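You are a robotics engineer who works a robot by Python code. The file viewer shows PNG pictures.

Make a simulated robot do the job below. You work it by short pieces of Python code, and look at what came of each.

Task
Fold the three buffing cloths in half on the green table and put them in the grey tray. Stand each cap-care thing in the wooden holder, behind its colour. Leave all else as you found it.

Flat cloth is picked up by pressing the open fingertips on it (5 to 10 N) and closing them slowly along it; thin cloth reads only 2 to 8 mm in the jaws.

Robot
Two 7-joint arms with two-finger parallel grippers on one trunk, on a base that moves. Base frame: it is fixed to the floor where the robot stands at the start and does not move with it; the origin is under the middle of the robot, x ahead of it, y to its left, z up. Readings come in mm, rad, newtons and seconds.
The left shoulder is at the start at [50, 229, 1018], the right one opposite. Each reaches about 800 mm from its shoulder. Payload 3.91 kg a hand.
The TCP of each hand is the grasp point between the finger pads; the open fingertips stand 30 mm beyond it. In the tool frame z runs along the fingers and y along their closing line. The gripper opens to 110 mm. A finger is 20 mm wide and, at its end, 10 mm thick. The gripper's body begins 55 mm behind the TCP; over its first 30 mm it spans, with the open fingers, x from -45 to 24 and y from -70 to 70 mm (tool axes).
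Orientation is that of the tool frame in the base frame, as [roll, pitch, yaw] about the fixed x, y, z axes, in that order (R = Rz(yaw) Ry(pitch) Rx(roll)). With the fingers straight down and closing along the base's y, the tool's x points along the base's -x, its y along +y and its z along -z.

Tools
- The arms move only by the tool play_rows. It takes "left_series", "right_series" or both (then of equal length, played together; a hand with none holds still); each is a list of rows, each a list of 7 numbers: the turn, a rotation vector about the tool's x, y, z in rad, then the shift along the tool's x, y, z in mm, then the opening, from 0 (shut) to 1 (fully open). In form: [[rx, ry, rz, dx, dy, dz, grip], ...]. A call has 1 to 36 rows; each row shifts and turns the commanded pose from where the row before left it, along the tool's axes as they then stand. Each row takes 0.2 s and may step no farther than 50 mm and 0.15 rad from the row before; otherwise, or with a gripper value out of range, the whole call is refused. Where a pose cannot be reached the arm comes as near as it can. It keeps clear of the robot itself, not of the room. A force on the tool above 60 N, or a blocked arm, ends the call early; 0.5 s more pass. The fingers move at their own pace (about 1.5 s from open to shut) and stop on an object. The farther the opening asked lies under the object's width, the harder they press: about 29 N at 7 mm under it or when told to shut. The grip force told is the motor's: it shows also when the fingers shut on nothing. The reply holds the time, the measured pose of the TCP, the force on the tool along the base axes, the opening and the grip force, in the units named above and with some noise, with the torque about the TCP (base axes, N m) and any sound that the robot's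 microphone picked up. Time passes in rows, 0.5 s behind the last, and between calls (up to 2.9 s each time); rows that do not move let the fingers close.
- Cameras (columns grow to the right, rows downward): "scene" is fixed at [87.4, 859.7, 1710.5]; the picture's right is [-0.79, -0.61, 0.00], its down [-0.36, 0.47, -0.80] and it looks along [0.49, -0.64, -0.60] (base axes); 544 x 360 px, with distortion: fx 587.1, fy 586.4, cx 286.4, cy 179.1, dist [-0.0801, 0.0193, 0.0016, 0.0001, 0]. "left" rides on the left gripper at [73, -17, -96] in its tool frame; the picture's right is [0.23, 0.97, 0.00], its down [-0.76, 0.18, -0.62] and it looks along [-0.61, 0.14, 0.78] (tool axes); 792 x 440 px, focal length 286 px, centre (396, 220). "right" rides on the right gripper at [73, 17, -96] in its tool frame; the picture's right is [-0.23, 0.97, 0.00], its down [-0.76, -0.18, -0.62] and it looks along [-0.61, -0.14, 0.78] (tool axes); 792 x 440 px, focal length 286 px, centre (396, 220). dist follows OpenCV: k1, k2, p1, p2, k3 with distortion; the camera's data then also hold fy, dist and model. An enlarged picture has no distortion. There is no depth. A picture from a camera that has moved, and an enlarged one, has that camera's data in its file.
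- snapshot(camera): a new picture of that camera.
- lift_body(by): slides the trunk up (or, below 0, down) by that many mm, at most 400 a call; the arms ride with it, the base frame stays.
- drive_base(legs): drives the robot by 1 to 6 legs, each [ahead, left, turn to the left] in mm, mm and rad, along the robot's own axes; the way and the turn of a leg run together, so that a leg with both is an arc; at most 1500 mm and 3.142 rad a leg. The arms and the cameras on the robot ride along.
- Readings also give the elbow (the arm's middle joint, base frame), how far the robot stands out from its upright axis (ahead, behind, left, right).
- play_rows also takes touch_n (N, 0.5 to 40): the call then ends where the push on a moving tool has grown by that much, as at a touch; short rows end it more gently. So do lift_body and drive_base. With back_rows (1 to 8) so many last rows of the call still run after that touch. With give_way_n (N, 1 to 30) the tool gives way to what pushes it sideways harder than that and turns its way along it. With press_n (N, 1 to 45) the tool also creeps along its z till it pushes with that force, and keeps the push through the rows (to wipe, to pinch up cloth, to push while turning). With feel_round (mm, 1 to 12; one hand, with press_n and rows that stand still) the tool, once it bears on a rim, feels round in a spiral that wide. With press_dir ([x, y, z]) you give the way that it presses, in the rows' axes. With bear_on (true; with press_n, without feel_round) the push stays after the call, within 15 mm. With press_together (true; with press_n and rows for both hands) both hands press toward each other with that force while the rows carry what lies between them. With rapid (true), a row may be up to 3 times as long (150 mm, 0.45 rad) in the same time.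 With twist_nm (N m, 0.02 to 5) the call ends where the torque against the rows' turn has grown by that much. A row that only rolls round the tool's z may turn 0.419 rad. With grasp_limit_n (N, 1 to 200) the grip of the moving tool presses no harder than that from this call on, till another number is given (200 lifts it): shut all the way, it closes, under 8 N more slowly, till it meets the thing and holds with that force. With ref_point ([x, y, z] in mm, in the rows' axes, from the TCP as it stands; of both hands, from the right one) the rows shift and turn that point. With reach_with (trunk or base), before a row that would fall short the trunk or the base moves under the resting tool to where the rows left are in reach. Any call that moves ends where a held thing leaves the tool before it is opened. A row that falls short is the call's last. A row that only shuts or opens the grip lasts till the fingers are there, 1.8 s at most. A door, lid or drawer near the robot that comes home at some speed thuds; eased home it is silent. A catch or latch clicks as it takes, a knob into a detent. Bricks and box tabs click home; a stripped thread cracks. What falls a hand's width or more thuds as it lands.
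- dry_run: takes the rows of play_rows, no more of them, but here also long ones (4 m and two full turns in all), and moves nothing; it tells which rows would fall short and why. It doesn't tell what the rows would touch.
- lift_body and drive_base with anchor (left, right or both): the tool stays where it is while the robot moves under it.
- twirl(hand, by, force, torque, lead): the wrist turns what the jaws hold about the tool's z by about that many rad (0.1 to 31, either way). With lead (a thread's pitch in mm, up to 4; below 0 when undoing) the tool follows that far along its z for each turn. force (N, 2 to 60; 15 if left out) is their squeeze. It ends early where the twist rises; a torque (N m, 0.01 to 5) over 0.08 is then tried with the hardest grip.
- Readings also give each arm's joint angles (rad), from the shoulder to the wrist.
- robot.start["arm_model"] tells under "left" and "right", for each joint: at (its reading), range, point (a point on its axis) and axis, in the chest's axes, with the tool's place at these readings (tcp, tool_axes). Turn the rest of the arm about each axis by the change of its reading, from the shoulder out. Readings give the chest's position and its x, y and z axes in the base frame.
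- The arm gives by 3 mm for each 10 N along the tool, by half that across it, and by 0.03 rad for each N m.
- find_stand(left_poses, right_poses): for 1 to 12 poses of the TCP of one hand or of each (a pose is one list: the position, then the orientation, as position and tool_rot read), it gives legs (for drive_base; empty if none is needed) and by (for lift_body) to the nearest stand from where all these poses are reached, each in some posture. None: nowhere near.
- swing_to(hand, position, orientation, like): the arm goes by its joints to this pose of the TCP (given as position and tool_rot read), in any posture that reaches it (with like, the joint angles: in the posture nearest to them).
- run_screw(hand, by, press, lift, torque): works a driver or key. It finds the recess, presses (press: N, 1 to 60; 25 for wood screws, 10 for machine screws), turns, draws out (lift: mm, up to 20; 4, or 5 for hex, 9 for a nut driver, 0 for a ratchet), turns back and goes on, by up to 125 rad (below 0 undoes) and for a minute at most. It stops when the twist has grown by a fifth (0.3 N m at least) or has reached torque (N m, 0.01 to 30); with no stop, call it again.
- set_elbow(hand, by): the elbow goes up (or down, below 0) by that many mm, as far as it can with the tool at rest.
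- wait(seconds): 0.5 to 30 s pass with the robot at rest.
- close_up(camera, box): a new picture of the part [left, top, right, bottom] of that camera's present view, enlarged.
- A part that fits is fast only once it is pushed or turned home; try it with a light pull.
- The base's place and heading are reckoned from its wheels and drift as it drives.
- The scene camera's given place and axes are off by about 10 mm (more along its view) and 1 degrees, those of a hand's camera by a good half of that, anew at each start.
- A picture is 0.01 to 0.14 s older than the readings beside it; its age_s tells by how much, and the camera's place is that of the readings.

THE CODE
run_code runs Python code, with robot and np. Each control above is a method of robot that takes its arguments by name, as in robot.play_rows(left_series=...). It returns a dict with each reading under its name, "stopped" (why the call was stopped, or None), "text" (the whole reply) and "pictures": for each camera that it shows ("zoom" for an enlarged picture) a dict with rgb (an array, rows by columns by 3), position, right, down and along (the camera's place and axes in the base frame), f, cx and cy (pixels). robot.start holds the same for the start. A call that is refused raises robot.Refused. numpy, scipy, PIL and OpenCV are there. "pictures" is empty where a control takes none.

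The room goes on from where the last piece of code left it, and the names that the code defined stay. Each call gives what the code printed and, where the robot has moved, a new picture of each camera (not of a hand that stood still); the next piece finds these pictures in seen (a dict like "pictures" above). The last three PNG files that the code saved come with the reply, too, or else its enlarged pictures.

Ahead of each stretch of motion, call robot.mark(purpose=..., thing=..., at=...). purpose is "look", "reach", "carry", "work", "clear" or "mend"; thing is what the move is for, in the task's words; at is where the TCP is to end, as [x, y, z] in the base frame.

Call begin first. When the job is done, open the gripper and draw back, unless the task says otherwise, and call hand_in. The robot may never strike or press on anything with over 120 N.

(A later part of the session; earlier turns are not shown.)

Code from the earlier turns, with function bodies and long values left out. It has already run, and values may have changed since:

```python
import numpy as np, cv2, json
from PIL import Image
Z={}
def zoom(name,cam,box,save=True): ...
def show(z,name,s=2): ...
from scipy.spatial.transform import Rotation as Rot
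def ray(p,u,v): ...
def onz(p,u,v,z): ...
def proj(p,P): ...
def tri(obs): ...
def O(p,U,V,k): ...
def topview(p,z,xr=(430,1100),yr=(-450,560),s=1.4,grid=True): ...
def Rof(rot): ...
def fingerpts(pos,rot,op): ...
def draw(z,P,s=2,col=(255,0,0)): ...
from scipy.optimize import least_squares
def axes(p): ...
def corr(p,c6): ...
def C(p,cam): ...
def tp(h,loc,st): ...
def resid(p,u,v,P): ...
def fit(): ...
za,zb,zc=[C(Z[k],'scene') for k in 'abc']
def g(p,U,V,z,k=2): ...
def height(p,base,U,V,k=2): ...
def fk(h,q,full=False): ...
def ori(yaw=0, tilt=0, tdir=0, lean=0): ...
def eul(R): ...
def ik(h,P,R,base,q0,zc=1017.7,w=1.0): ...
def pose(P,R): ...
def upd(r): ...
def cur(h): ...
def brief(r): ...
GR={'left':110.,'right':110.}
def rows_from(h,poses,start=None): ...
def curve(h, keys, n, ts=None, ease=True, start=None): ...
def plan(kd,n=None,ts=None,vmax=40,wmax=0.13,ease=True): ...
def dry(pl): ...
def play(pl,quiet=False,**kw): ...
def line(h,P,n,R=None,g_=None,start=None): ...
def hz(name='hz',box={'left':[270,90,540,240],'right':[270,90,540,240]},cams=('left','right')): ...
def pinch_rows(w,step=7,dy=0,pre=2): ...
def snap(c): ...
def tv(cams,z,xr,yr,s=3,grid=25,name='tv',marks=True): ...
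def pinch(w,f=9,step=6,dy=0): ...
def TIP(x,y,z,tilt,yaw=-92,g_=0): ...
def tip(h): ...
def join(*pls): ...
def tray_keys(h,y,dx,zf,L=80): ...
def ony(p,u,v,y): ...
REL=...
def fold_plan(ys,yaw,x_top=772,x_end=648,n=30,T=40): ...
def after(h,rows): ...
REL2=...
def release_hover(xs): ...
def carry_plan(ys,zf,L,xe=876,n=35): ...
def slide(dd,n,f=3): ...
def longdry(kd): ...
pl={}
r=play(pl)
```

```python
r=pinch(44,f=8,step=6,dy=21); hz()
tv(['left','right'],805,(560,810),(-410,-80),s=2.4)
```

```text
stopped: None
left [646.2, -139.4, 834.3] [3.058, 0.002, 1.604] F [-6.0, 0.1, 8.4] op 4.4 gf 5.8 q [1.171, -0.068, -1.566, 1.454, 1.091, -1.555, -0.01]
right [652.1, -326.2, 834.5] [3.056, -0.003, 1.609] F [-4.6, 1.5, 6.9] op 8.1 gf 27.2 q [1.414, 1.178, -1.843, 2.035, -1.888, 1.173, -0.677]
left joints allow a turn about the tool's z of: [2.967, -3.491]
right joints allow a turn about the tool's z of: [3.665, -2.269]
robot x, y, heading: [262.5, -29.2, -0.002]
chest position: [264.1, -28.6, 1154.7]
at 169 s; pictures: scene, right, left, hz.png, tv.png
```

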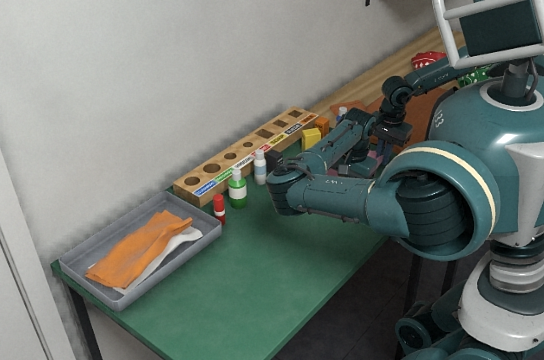

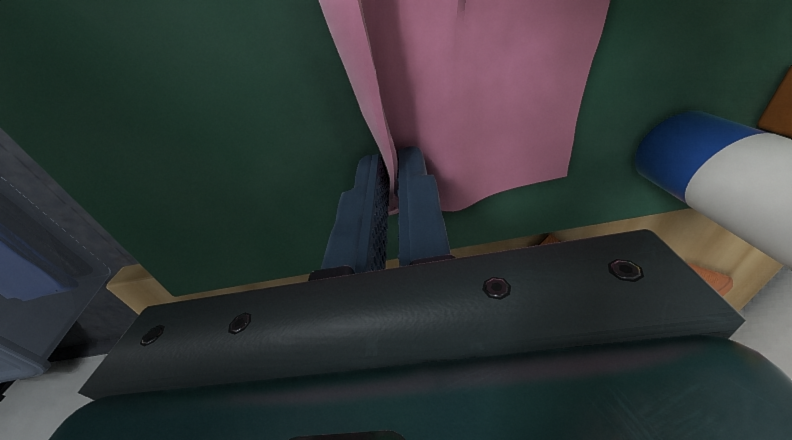

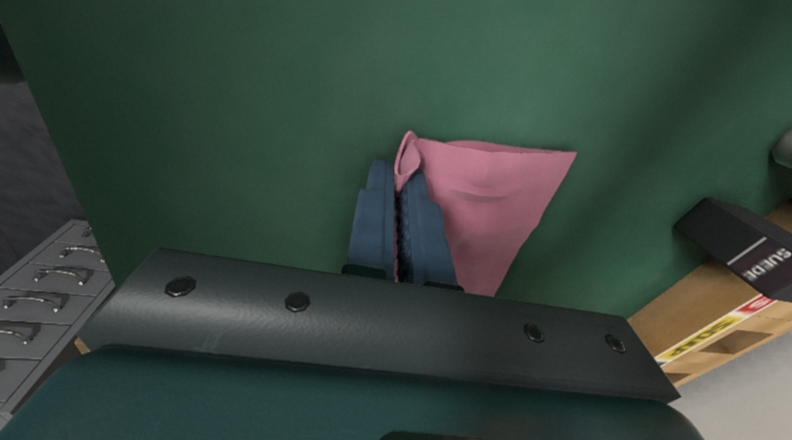

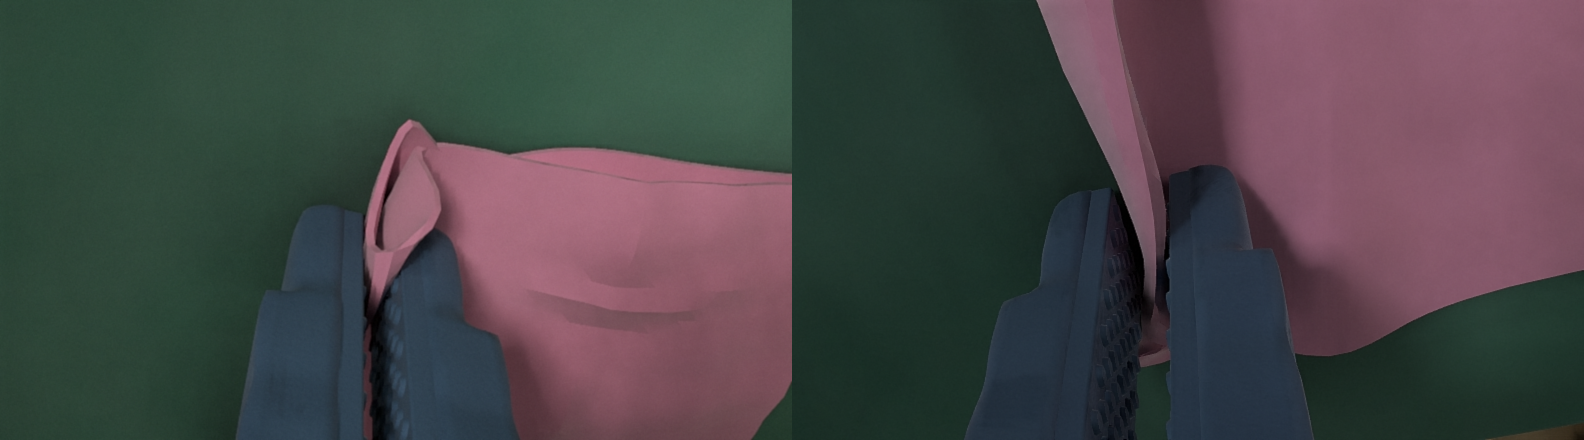

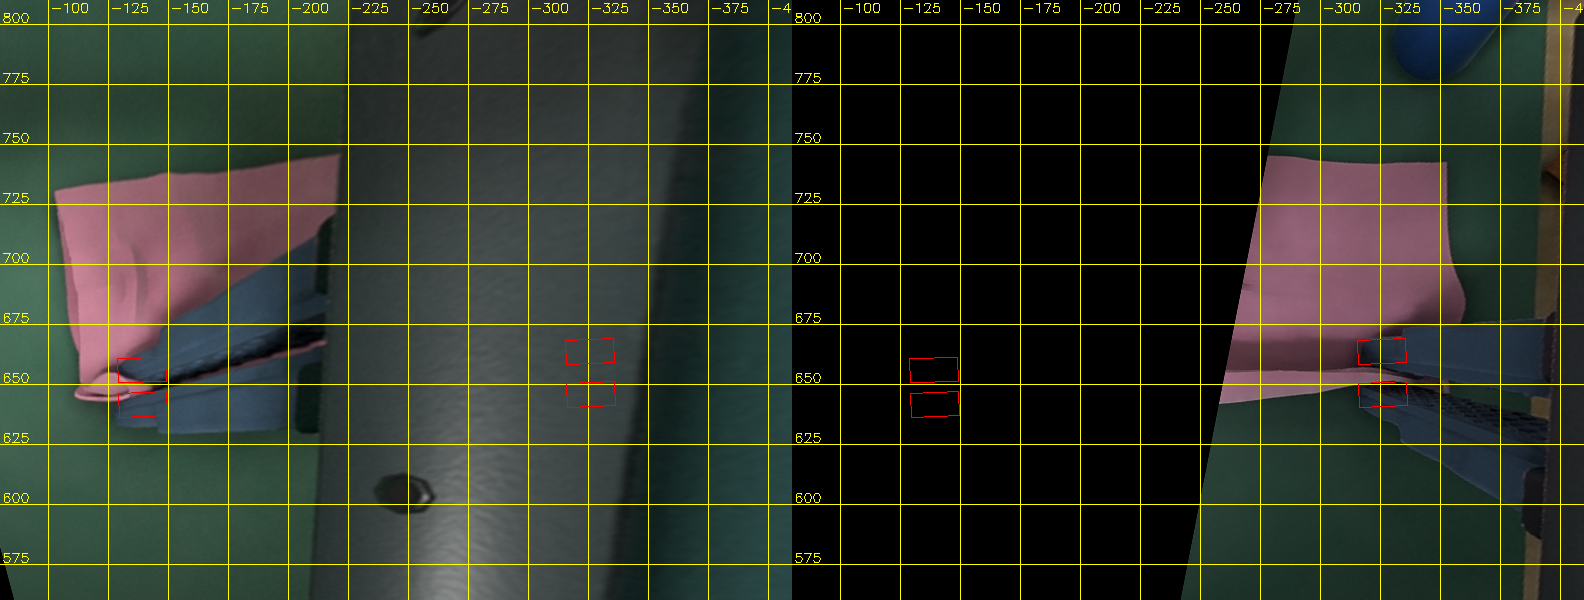

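```python
robot.mark(purpose='carry',thing='folded pink buffing cloth',at=[860,376,850])
pl={}
for h,x in(('left',684),('right',678)):
    t=tip(h); pl[h+'_series']=[[0,0,0,0,0,-2.5,0]]+rows_from(h,curve(h,[TIP(t[0]+3,t[1],855,7,-88.5),TIP(x,t[1]+25,940,12,-92)],10))
r=play(pl); hz('hz',{'left':[270,20,620,214],'right':[270,0,620,194]})
if not r['stopped'] and min(r['left_opening'],r['right_opening'])>1.5:
    r=upd(robot.drive_base(legs=[[2,242,0]])); brief(r); print(r['robot x, y, heading'])
    tv(['left','right'],803,(760,1030),(0,450),s=2.0)
```

```text
stopped: None
left [679.6, -113.2, 968.6] [2.93, 0.0, 1.539] F [0.1, -0.1, -0.6] op 3.5 gf 4.1 q [1.391, 0.012, -1.389, 1.62, 1.183, -1.745, -0.066]
right [673.2, -302.1, 968.8] [2.932, -0.002, 1.541] F [-0.1, 0.4, 0.1] op 7.4 gf 25.1 q [1.625, 1.189, -1.634, 2.166, -1.738, 1.436, -0.552]
left joints allow a turn about the tool's z of: [2.967, -3.142]
right joints allow a turn about the tool's z of: [3.491, -2.443]
robot x, y, heading: [262.6, -29.2, -0.002]
chest position: [265.5, -29.1, 1154.6]
stopped: None
left [680.9, 128.2, 968.3] [2.932, 0.0, 1.536] F [0.0, 0.2, -0.2] op 3.5 gf 3.7 q [1.389, 0.012, -1.389, 1.62, 1.182, -1.745, -0.066]
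right [674.4, -60.6, 968.6] [2.93, -0.002, 1.538] F [0.1, 0.4, 0.1] op 7.4 gf 25.1 q [1.625, 1.189, -1.634, 2.166, -1.738, 1.435, -0.552]
[265.9, 213.3, -0.01]
at 175 s; pictures: scene, right, left, hz.png, tv.png
```

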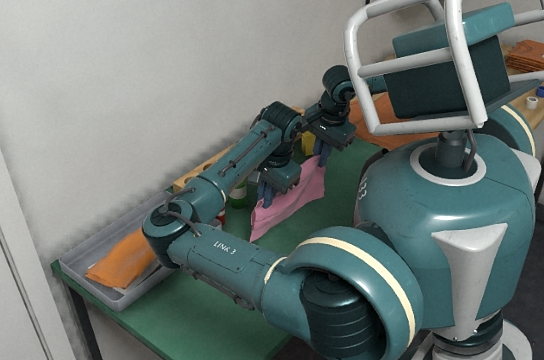

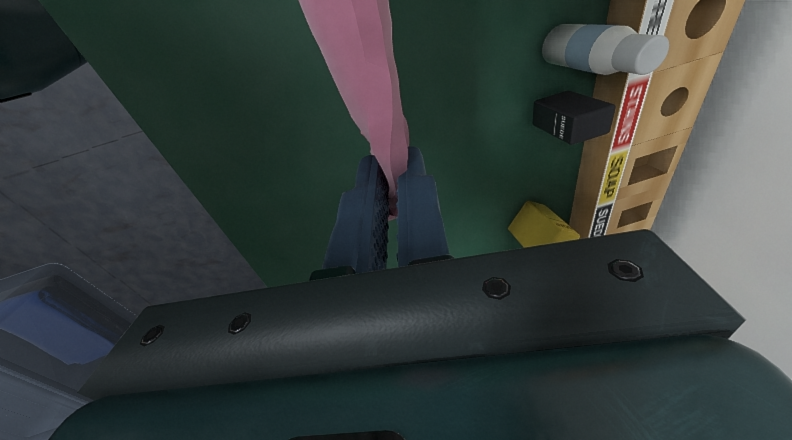

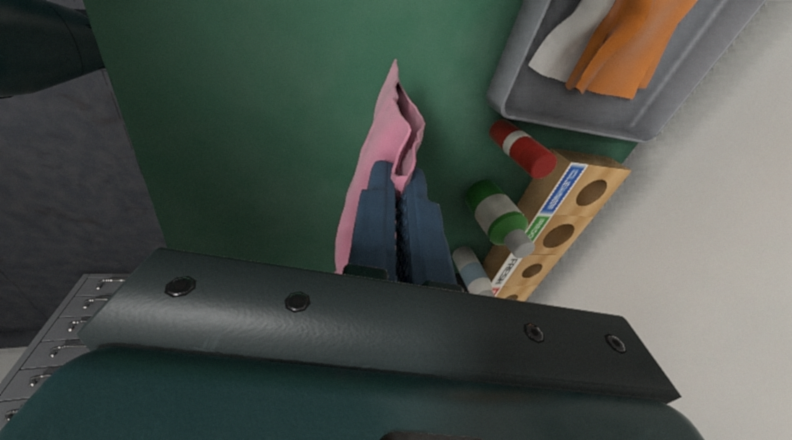

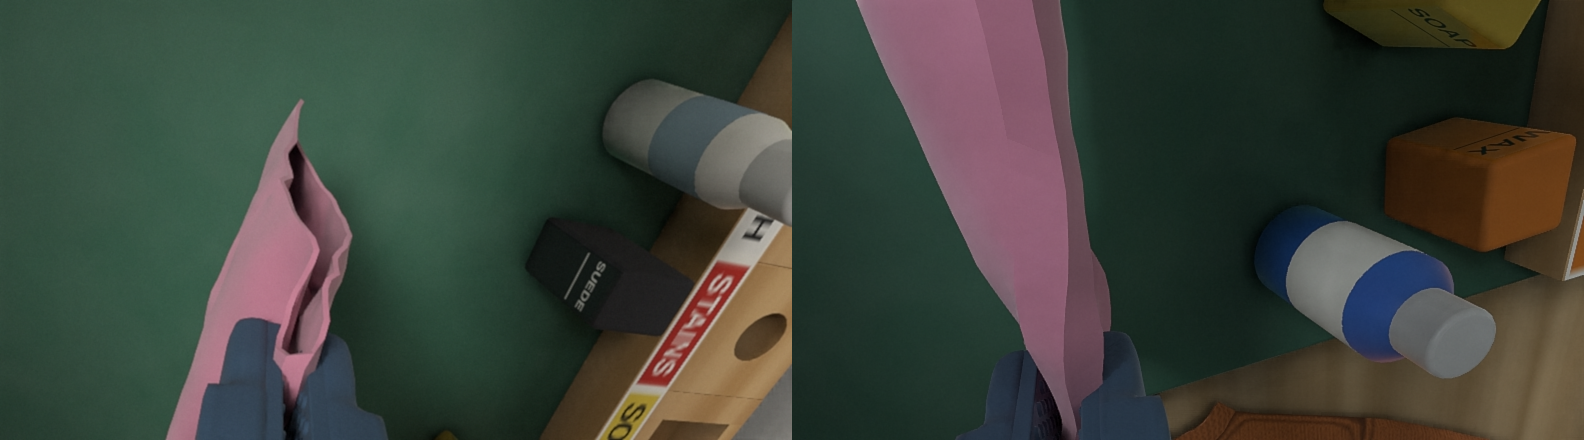

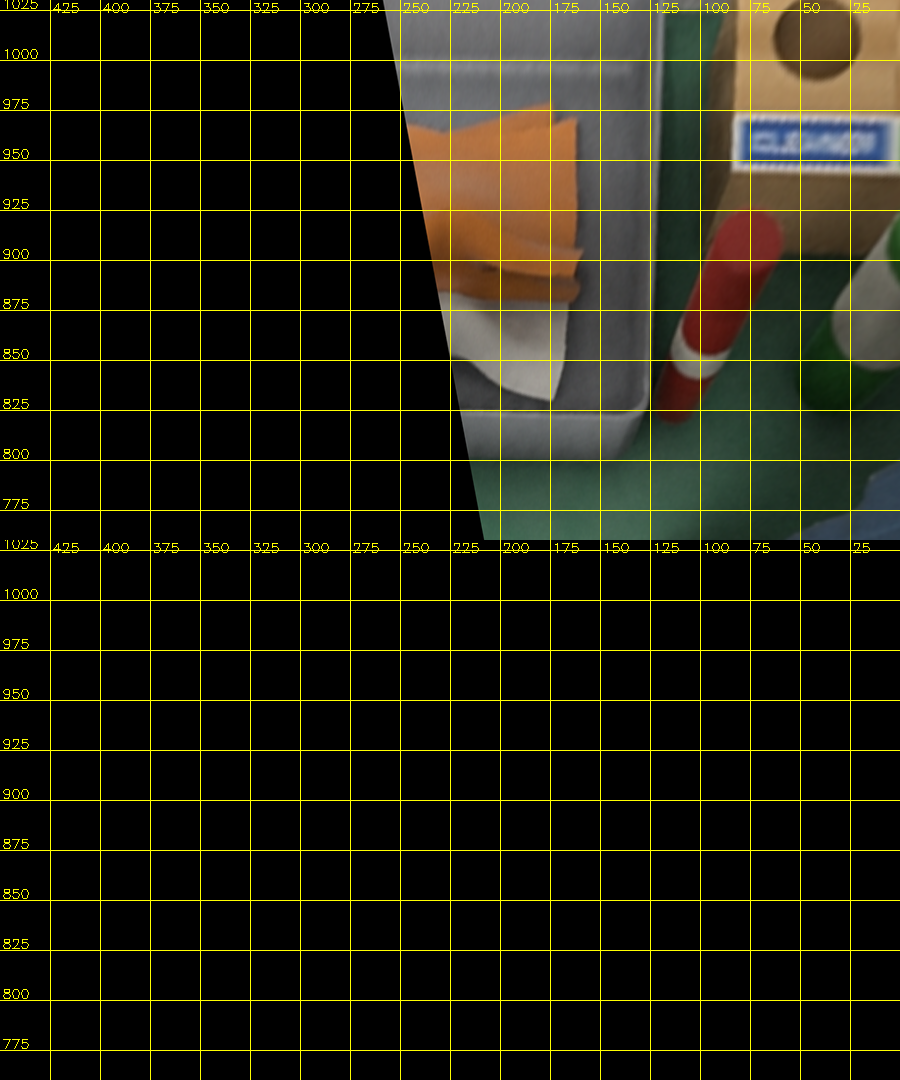

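```python
pl={}; zf,L,xe=815,88,876
for h,dx,y in(('left',3,378),('right',-3,189.5)):
    t=tip(h); d=y-t[1]
    keys=[TIP(t[0]+45,t[1]+d*.75,zf+L+48,20),TIP(830+dx,y,zf+L+54,28),TIP(935+dx,y,zf+L+44,35),TIP(976+dx,y,zf+L+16,37),TIP(968+dx,y,zf+L-4,38),TIP(938+dx,y,zf+58,39),TIP(xe+28+dx,y,zf+32,40),TIP(xe+dx,y,zf+13,40)]
    pl[h+'_series']=rows_from(h,curve(h,keys,29,ts=[.22,.37,.52,.62,.7,.8,.9,1]))
r=dry(pl)
if 'every row' in r['text']:
    r=play(pl); hz('hz',{'left':[270,20,620,214],'right':[270,0,620,194]})
    z=zoom('t','scene',[60,150,260,310]); show(z,'t')
    tv(['left','right'],816,(790,1030),(120,450),s=2.4)
```

```text
29 rows; every row is in reach
stopped: None
left [860.0, 378.7, 851.3] [2.443, 0.002, 1.538] F [0.7, 0.5, -0.8] op 3.5 gf 3.3 q [1.11, 0.653, -1.429, 1.607, 0.576, -1.065, -0.443]
right [853.2, 190.6, 851.1] [2.445, -0.004, 1.536] F [0.1, 0.6, 0.4] op 6.9 gf 24.2 q [1.386, 0.223, -1.827, 1.407, -2.447, 1.127, -0.023]
left joints allow a turn about the tool's z of: [3.316, -4.538]
right joints allow a turn about the tool's z of: [3.491, -3.316]
robot x, y, heading: [265.9, 213.6, -0.01]
chest position: [267.3, 214.6, 1154.5]
at 181 s; pictures: scene, right, left, hz.png, t.png, tv.png
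```

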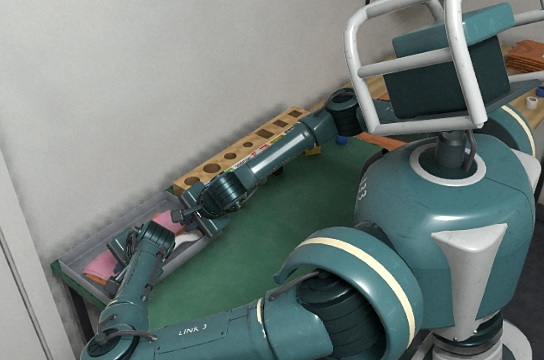

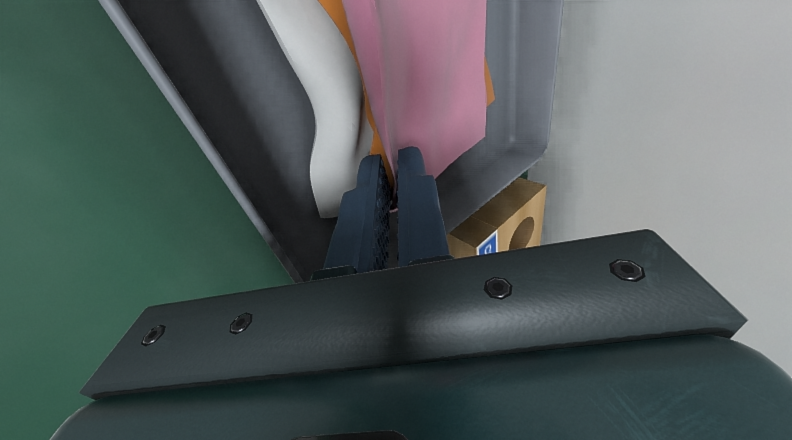

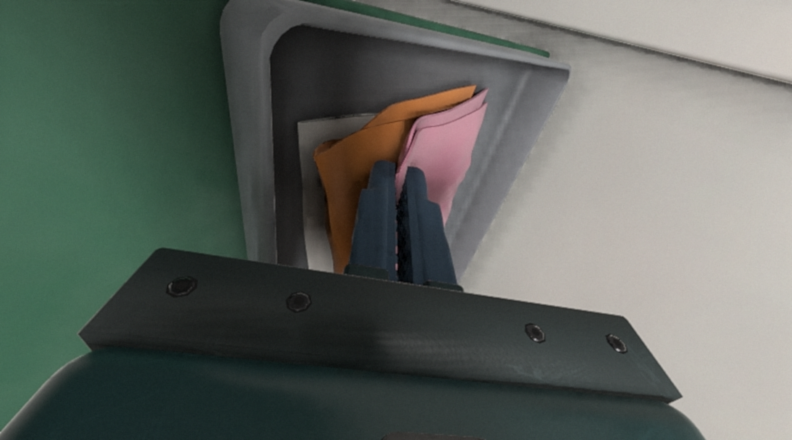

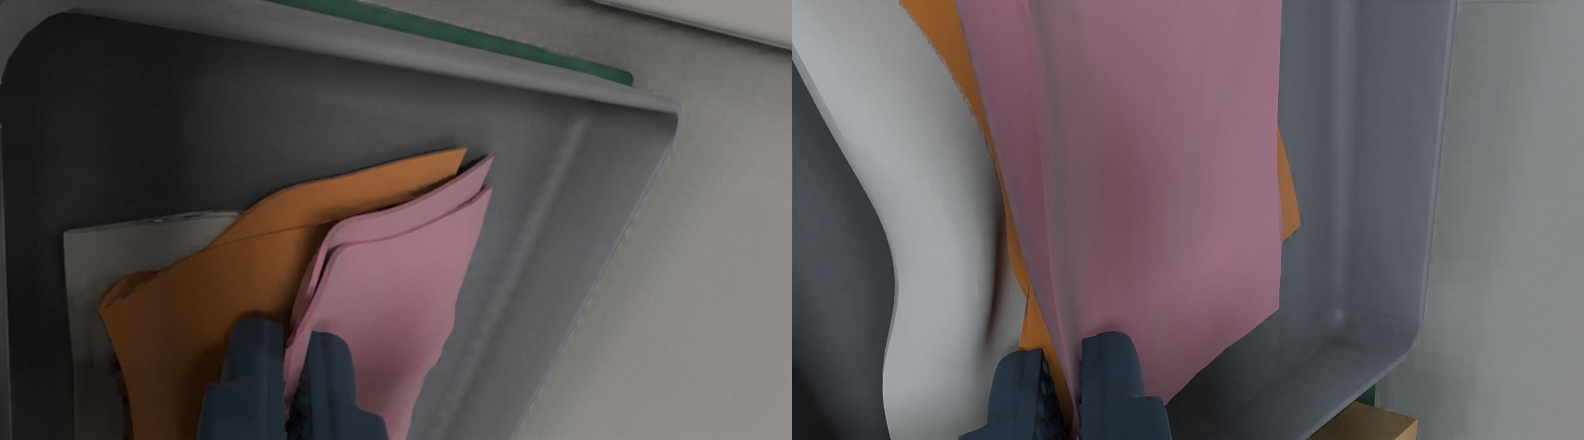

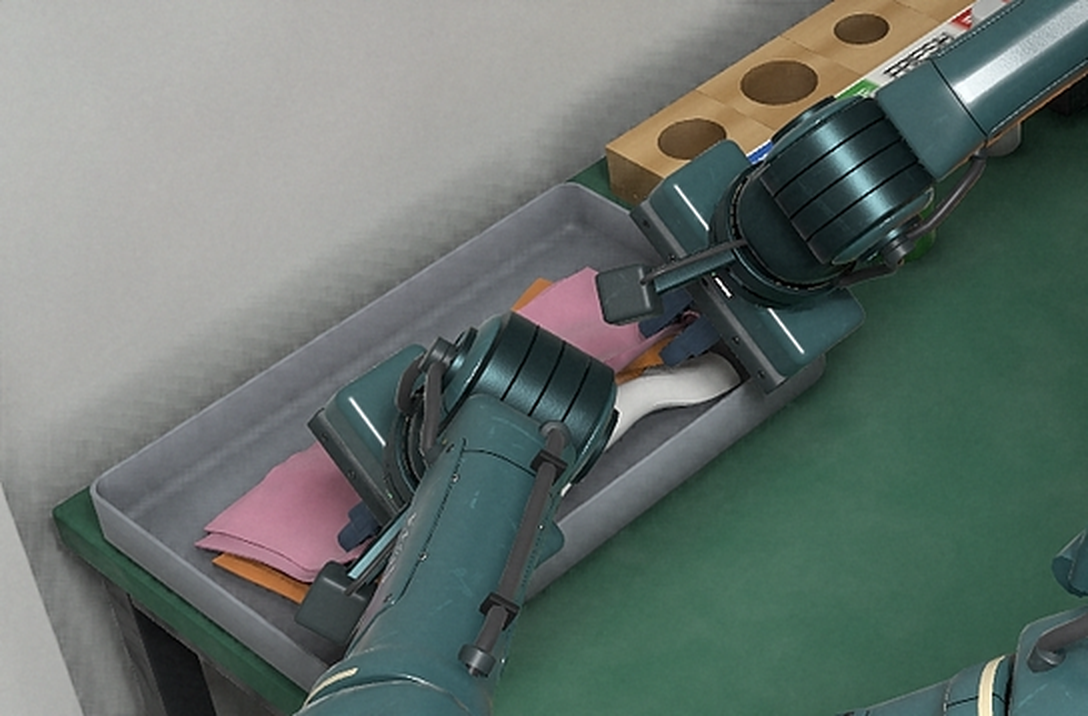

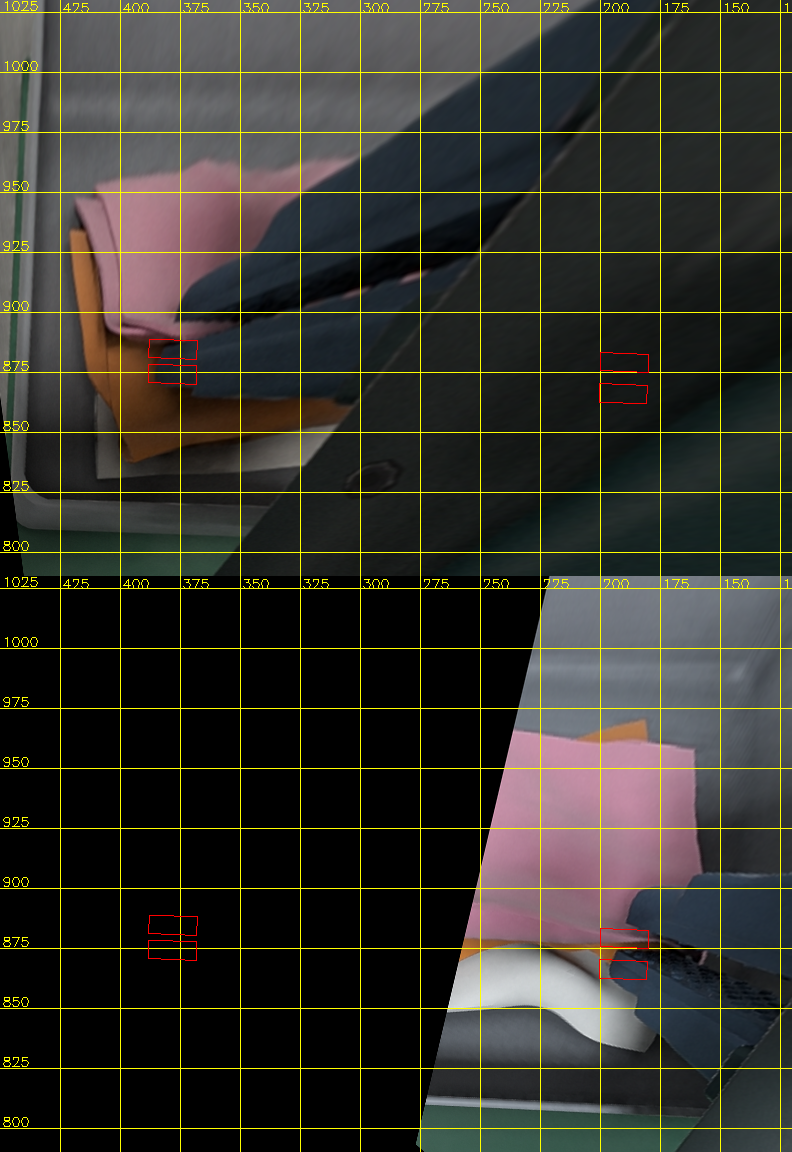

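```python
robot.mark(purpose='clear',thing='folded pink buffing cloth',at=[720,229,965])
YH=-1.8; TT=18
def G(x,y,z,g_,yaw=YH,t=TT): return (np.array([x,y,z],float),ori(yaw,t,yaw),g_)
pl={}
st=after('left',REL); GR['left']=30
pl['left_series']=REL+rows_from('left',curve('left',[TIP(800,410,925,30,g_=45),TIP(700,490,950,12,g_=60)],16,start=st),start=st)
st=after('right',REL); GR['right']=30
pl['right_series']=REL+rows_from('right',curve('right',[(np.array([795,200,950.]),ori(-70,30,0),40),G(735,229,965,46)],16,start=st,ts=[.35,1]),start=st)
r=dry(pl); print(np.linalg.norm(np.array(pl['right_series'])[:,:3],axis=1).max())
if 'every row' in r['text']:
    r=play(pl)
    z=zoom('t','scene',[60,150,260,310]); show(z,'t')
    tv(['left','right'],816,(790,1030),(120,450),s=2.4)
```

```text
24 rows; every row is in reach
0.12916357898230396
stopped: None
left [694.3, 490.7, 980.1] [2.932, -0.002, 1.534] F [0.2, 0.2, -0.5] op 58.4 gf 0.0 q [1.328, 1.15, -1.248, 2.093, 1.374, -1.576, -0.691]
right [735.4, 229.5, 965.2] [-3.138, 0.316, 3.108] F [0.0, 0.2, 0.1] op 44.2 gf 0.1 q [1.733, 0.201, -1.778, 1.681, -1.751, 1.365, -1.597]
left joints allow a turn about the tool's z of: [2.269, -3.665]
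right joints allow a turn about the tool's z of: [4.887, -1.396]
robot x, y, heading: [265.9, 213.6, -0.01]
chest position: [267.3, 214.6, 1153.9]
at 186 s; pictures: scene, right, left, t.png, tv.png
```

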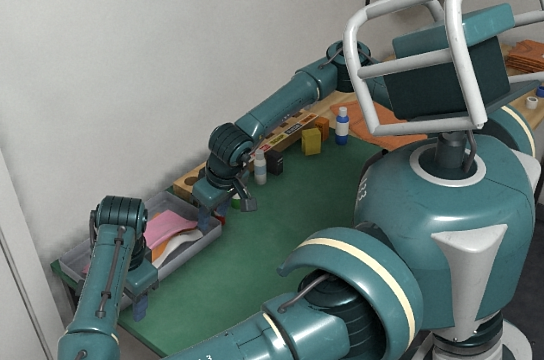

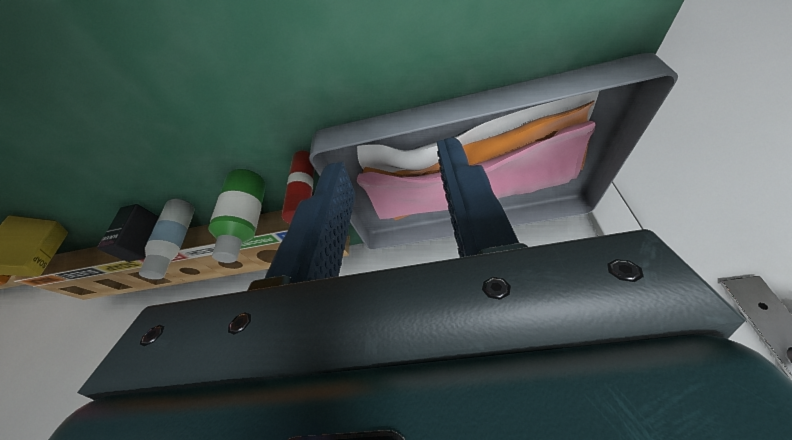

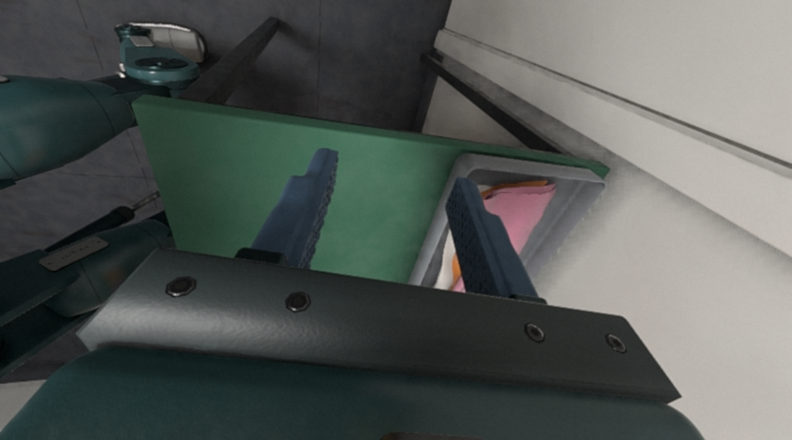

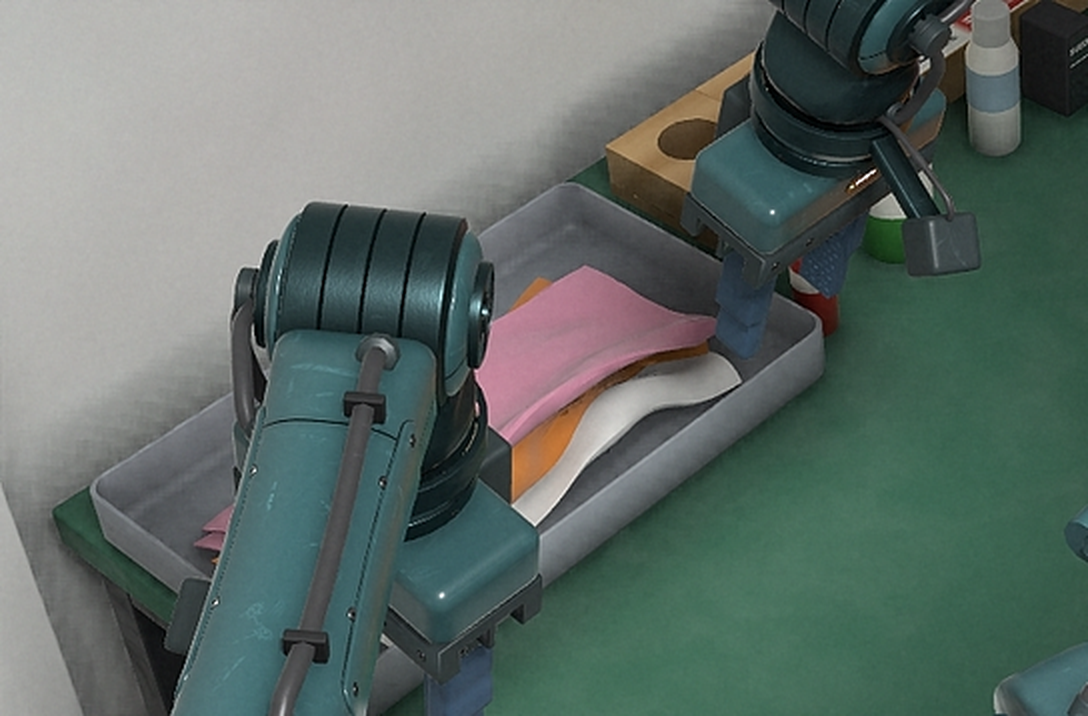

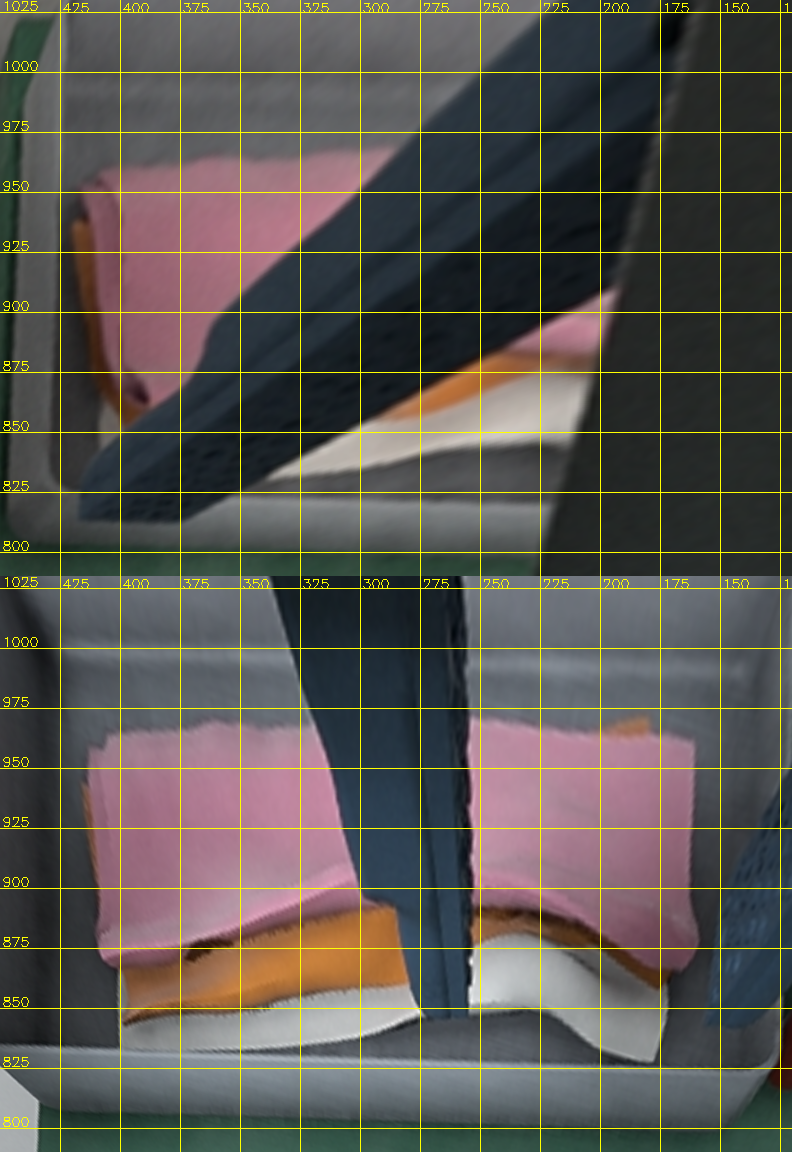

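```python
zoom('stk1','right',[340,70,620,240])
pl_=C(snap('left'),'left'); print('foot',onz(pl_,205,45,60),'leg',onz(pl_,275,20,0))
robot.mark(purpose='reach',thing='red stains stick',at=[833,116,868])
r=upd(robot.drive_base(legs=[[80,-112,0.008]])); brief(r); print(r['robot x, y, heading'])
z=zoom('p1','right',[250,90,560,262]); show(z,'p1',2); show(Z['stk1'],'stk',2)
```

```text
foot [365.5 343.9  60. ] leg [545.7 427.1   0. ]
stopped: None
left [770.9, 383.2, 979.9] [2.932, -0.002, 1.541] F [0.1, 0.5, -0.1] op 58.4 gf 0.0 q [1.33, 1.15, -1.248, 2.093, 1.372, -1.578, -0.689]
right [814.1, 122.7, 964.8] [-3.14, 0.316, 3.117] F [0.0, 0.4, 0.4] op 44.2 gf 0.0 q [1.731, 0.199, -1.778, 1.681, -1.752, 1.365, -1.599]
[348.7, 104.9, 0.006]
at 188 s; pictures: scene, right, left, p1.png, stk.png
```

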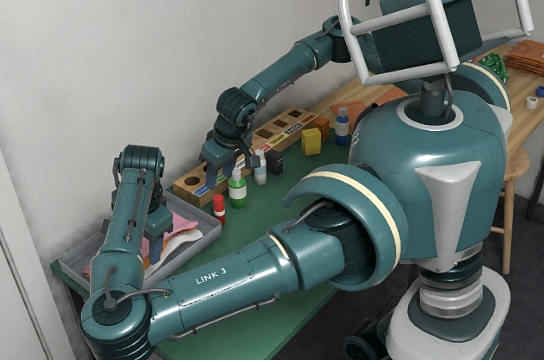

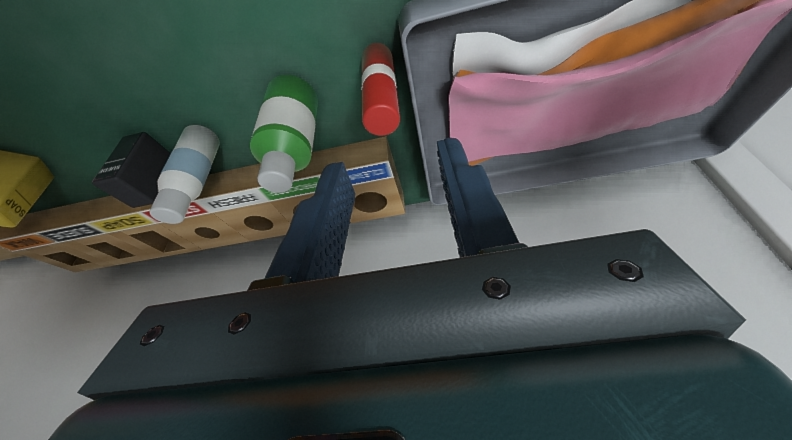

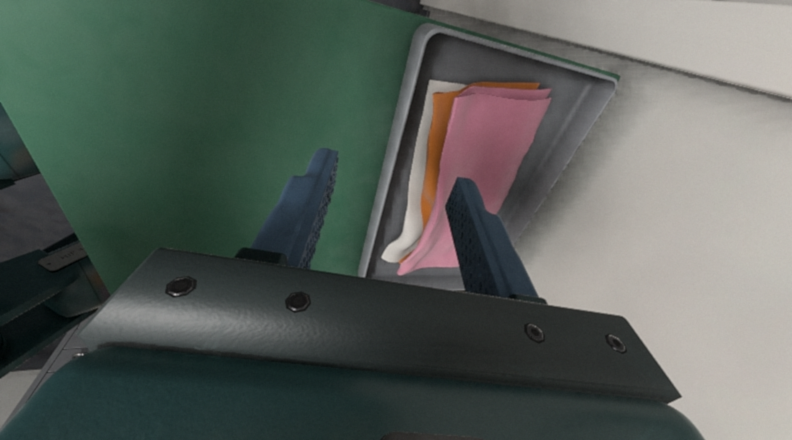

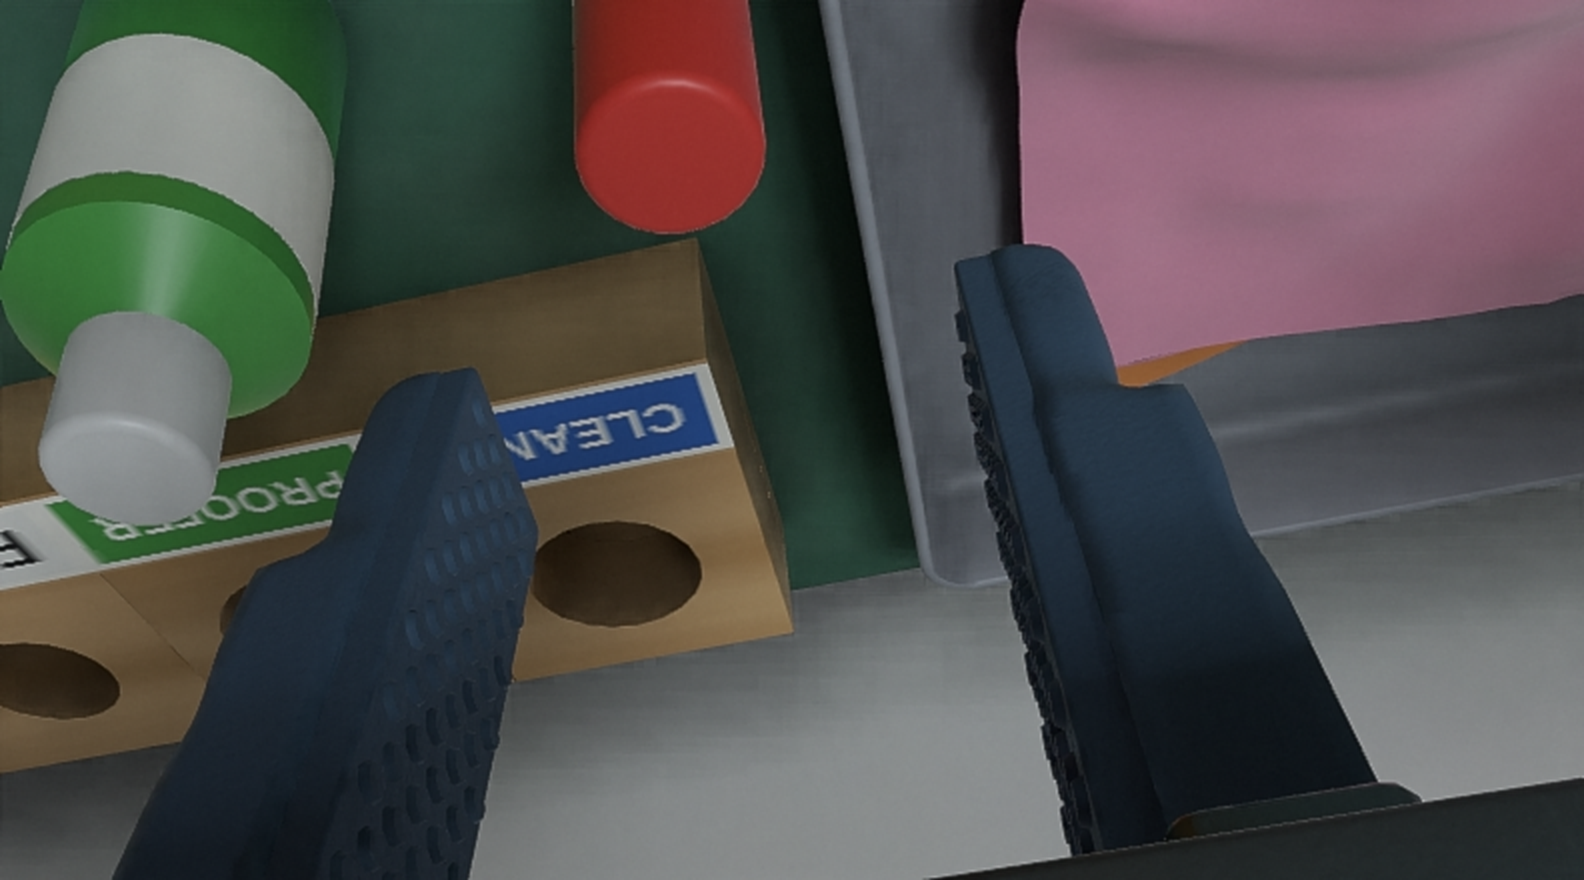

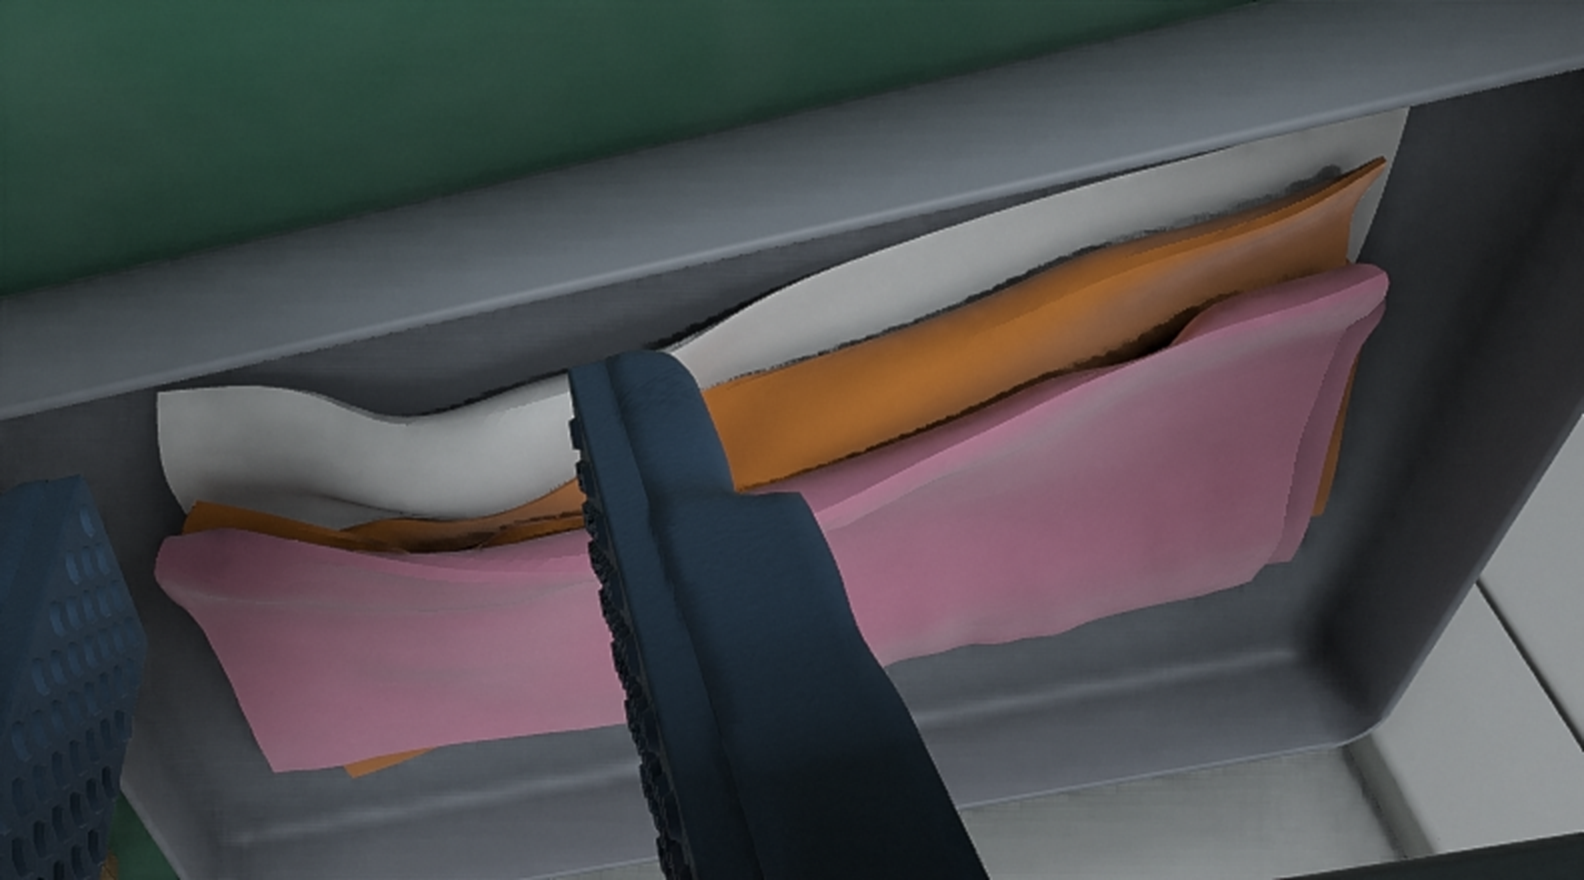

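```python
from scipy.ndimage import map_coordinates, gaussian_filter
def pj(p,P):
    P=np.atleast_2d(P)-p['position']; z=P@p['along']
    return np.c_[P@p['right']/z*p['f']+p['cx'],P@p['down']/z*p['f']+p['cy']]
def circ(c,r,a0=0,a1=360,n=40):
    a=np.radians(np.linspace(a0,a1,n)); return np.c_[c[0]+r*np.cos(a),c[1]+r*np.sin(a),np.full(n,c[2])]
def seg(a,b,n=12,m=0.12): return np.array(a)+np.linspace(m,1-m,n)[:,None]*(np.array(b)-np.array(a))
def rectc(c,lx,ly,yaw):
    R=Rot.from_euler('z',yaw,degrees=True).as_matrix()
    return [np.array(c)+R@np.array([sx*lx/2,sy*ly/2,0]) for sx,sy in((-1,-1),(1,-1),(1,1),(-1,1))]
def rect(c,lx,ly,yaw,sides=(0,1,2,3)):
    q=rectc(c,lx,ly,yaw); return [seg(q[i],q[(i+1)%4]) for i in sides]
def cyl_sil(p,c,r,z0,z1,n=12):
    d=p['position'][:2]-np.array(c[:2]); D=np.linalg.norm(d); a=np.arctan2(d[1],d[0]); b=np.arccos(r/D)
    return [seg([c[0]+r*np.cos(a+s*b),c[1]+r*np.sin(a+s*b),z0],[c[0]+r*np.cos(a+s*b),c[1]+r*np.sin(a+s*b),z1],n,0) for s in(-1,1)]
def near_arc(p,c,r,half=65,far=False):
    d=p['position'][:2]-np.array(c[:2]); a=np.degrees(np.arctan2(d[1],d[0]))+(180 if far else 0); return circ(c,r,a-half,a+half,20)
def efit(pics,model,x0,sig,Rs=(20,10,5,3),name=None,scale=1):
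    x0=np.array(x0,float); x=x0.copy(); sig=np.array(sig,float)
    ims=[np.stack([gaussian_filter(np.sqrt(p['rgb'][:,:,k].astype(float)),1.0) for k in range(3)]) for p in pics]
    for R in Rs:
        obs=[]
        for i,p in enumerate(pics):
            cs=[pj(p,c) for c in model(x,p,i)]; U=np.vstack(cs); T=np.vstack([np.gradient(c,axis=0) for c in cs]); N=np.c_[-T[:,1],T[:,0]]; N/=np.linalg.norm(N,axis=1)[:,None]
            s_=np.arange(-R-1,R+1.01,0.5); Q=U[:,None,:]+s_[None,:,None]*N[:,None,:]
            pr=np.stack([map_coordinates(ims[i][k],[Q[...,1]-.5,Q[...,0]-.5],order=1,mode='nearest') for k in range(3)],-1)
            gr=np.linalg.norm(pr[:,4:]-pr[:,:-4],axis=-1); ss=s_[2:-2]; j=np.argmax(gr*np.exp(-.5*(ss/R)**2),1)
            ok=(gr[np.arange(len(j)),j]>0.18)&(U[:,0]>3)&(U[:,1]>3)&(U[:,0]<p['rgb'].shape[1]-3)&(U[:,1]<p['rgb'].shape[0]-3)
            obs.append((U+ss[j][:,None]*N,N,ok))
        def f(x):
            out=[]
            for i,p in enumerate(pics):
                U=np.vstack([pj(p,c) for c in model(x,p,i)]); E,N,ok=obs[i]; out.append((((U-E)*N).sum(1))[ok])
            return np.concatenate(out+[(x-x0)/sig*0.5])
        so=least_squares(f,x,loss='cauchy',f_scale=max(1.0,R/5)); x=so.x
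    res=so.fun[:-len(x)]
    if name:
        out=[]
        for i,p in enumerate(pics):
            im=cv2.resize(p['rgb'],None,fx=scale,fy=scale,interpolation=cv2.INTER_CUBIC)
            for c in model(x,p,i):
                for u,v in pj(p,c)*scale: cv2.circle(im,(int(u),int(v)),1,(0,255,255),-1)
            out.append(im)
        H=max(o.shape[0] for o in out); Image.fromarray(np.hstack([np.pad(o,((0,H-o.shape[0]),(0,0),(0,0))) for o in out])).save(name+'.png')
    print('fit',np.round(x,2).tolist(),'n',len(res),'med',round(float(np.median(np.abs(res))),2))
    return x
def zoomat(cam,Ps,m=14):
    p=C(snap(cam),cam); U=proj(p,Ps); H,W=p['rgb'].shape[:2]; lo=U.min(0)-m; hi=U.max(0)+m
    c=(lo+hi)/2; w=max(hi[0]-lo[0],(hi[1]-lo[1])*W/H,W/6); h=w*H/W; w=min(w,W);h=min(h,H)
    x0=np.clip(c[0]-w/2,0,W-w); y0=np.clip(c[1]-h/2,0,H-h)
    return C(robot.close_up(camera=cam,box=[int(x0),int(y0),int(x0+w),int(y0+h)])['pictures']['zoom'],cam)
# holder from the first scene views, hole by hole
ZT=802.5; HZ=837.
def onzc(p,P,z):
    o=p['position']; return o+(np.array(P)-o)*(z-o[2])/(P[2]-o[2])
HOLE0={}
for n,p,c,r0 in(('cleaner',za,(965.7,71.8),19),('proofer',za,(963.2,3),22),('fresh',za,(961.6,-66.3),16.5),('stains',za,(959,-135),13)):
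    c=onzc(p,[*c,838.6],HZ); HOLE0[n]=efit([p],lambda x,p,i:[circ([x[0],x[1],HZ],x[2])],[c[0],c[1],r0],[9,9,9],Rs=(5,3,2))
for n,c,lx,ly in(('soap',(957.3,-204.6),48,33),('suede',(955,-273.2),39.6,28),('wax',(953.1,-342.5),33,32.5)):
    c=onzc(zb,[*c,838.6],HZ); HOLE0[n]=efit([zb],lambda x,p,i:rect([x[0],x[1],HZ],x[2],x[3],x[4]),[c[0],c[1],lx,ly,-1.8],[9,9,9,9,9],Rs=(4,3,2))
pr=zoomat('right',[[833,116,802],[833,116,882]])
def cylmodel(zb_,h):
    return lambda x,p,i: cyl_sil(p,x,x[2],zb_+5,zb_+h)+[near_arc(p,[x[0],x[1],zb_+0.5],x[2]-0.3)]
Image.fromarray(draw(pr,np.vstack(cylmodel(ZT,70)([833,116,11.7],pr,0)),2)).save('d.png')
```

```text
fit [966.88, 70.67, 19.13] n 40 med 0.03
fit [964.73, 1.59, 22.11] n 40 med 0.02
fit [962.63, -67.49, 16.25] n 40 med 0.03
fit [960.54, -136.68, 13.26] n 40 med 0.03
fit [958.84, -206.27, 48.01, 34.4, -1.55] n 48 med 0.0
fit [956.58, -275.28, 40.16, 28.38, -0.98] n 48 med 0.0
fit [954.5, -344.4, 33.4, 33.1, -1.64] n 48 med 0.0
at 188 s; pictures: d.png
```

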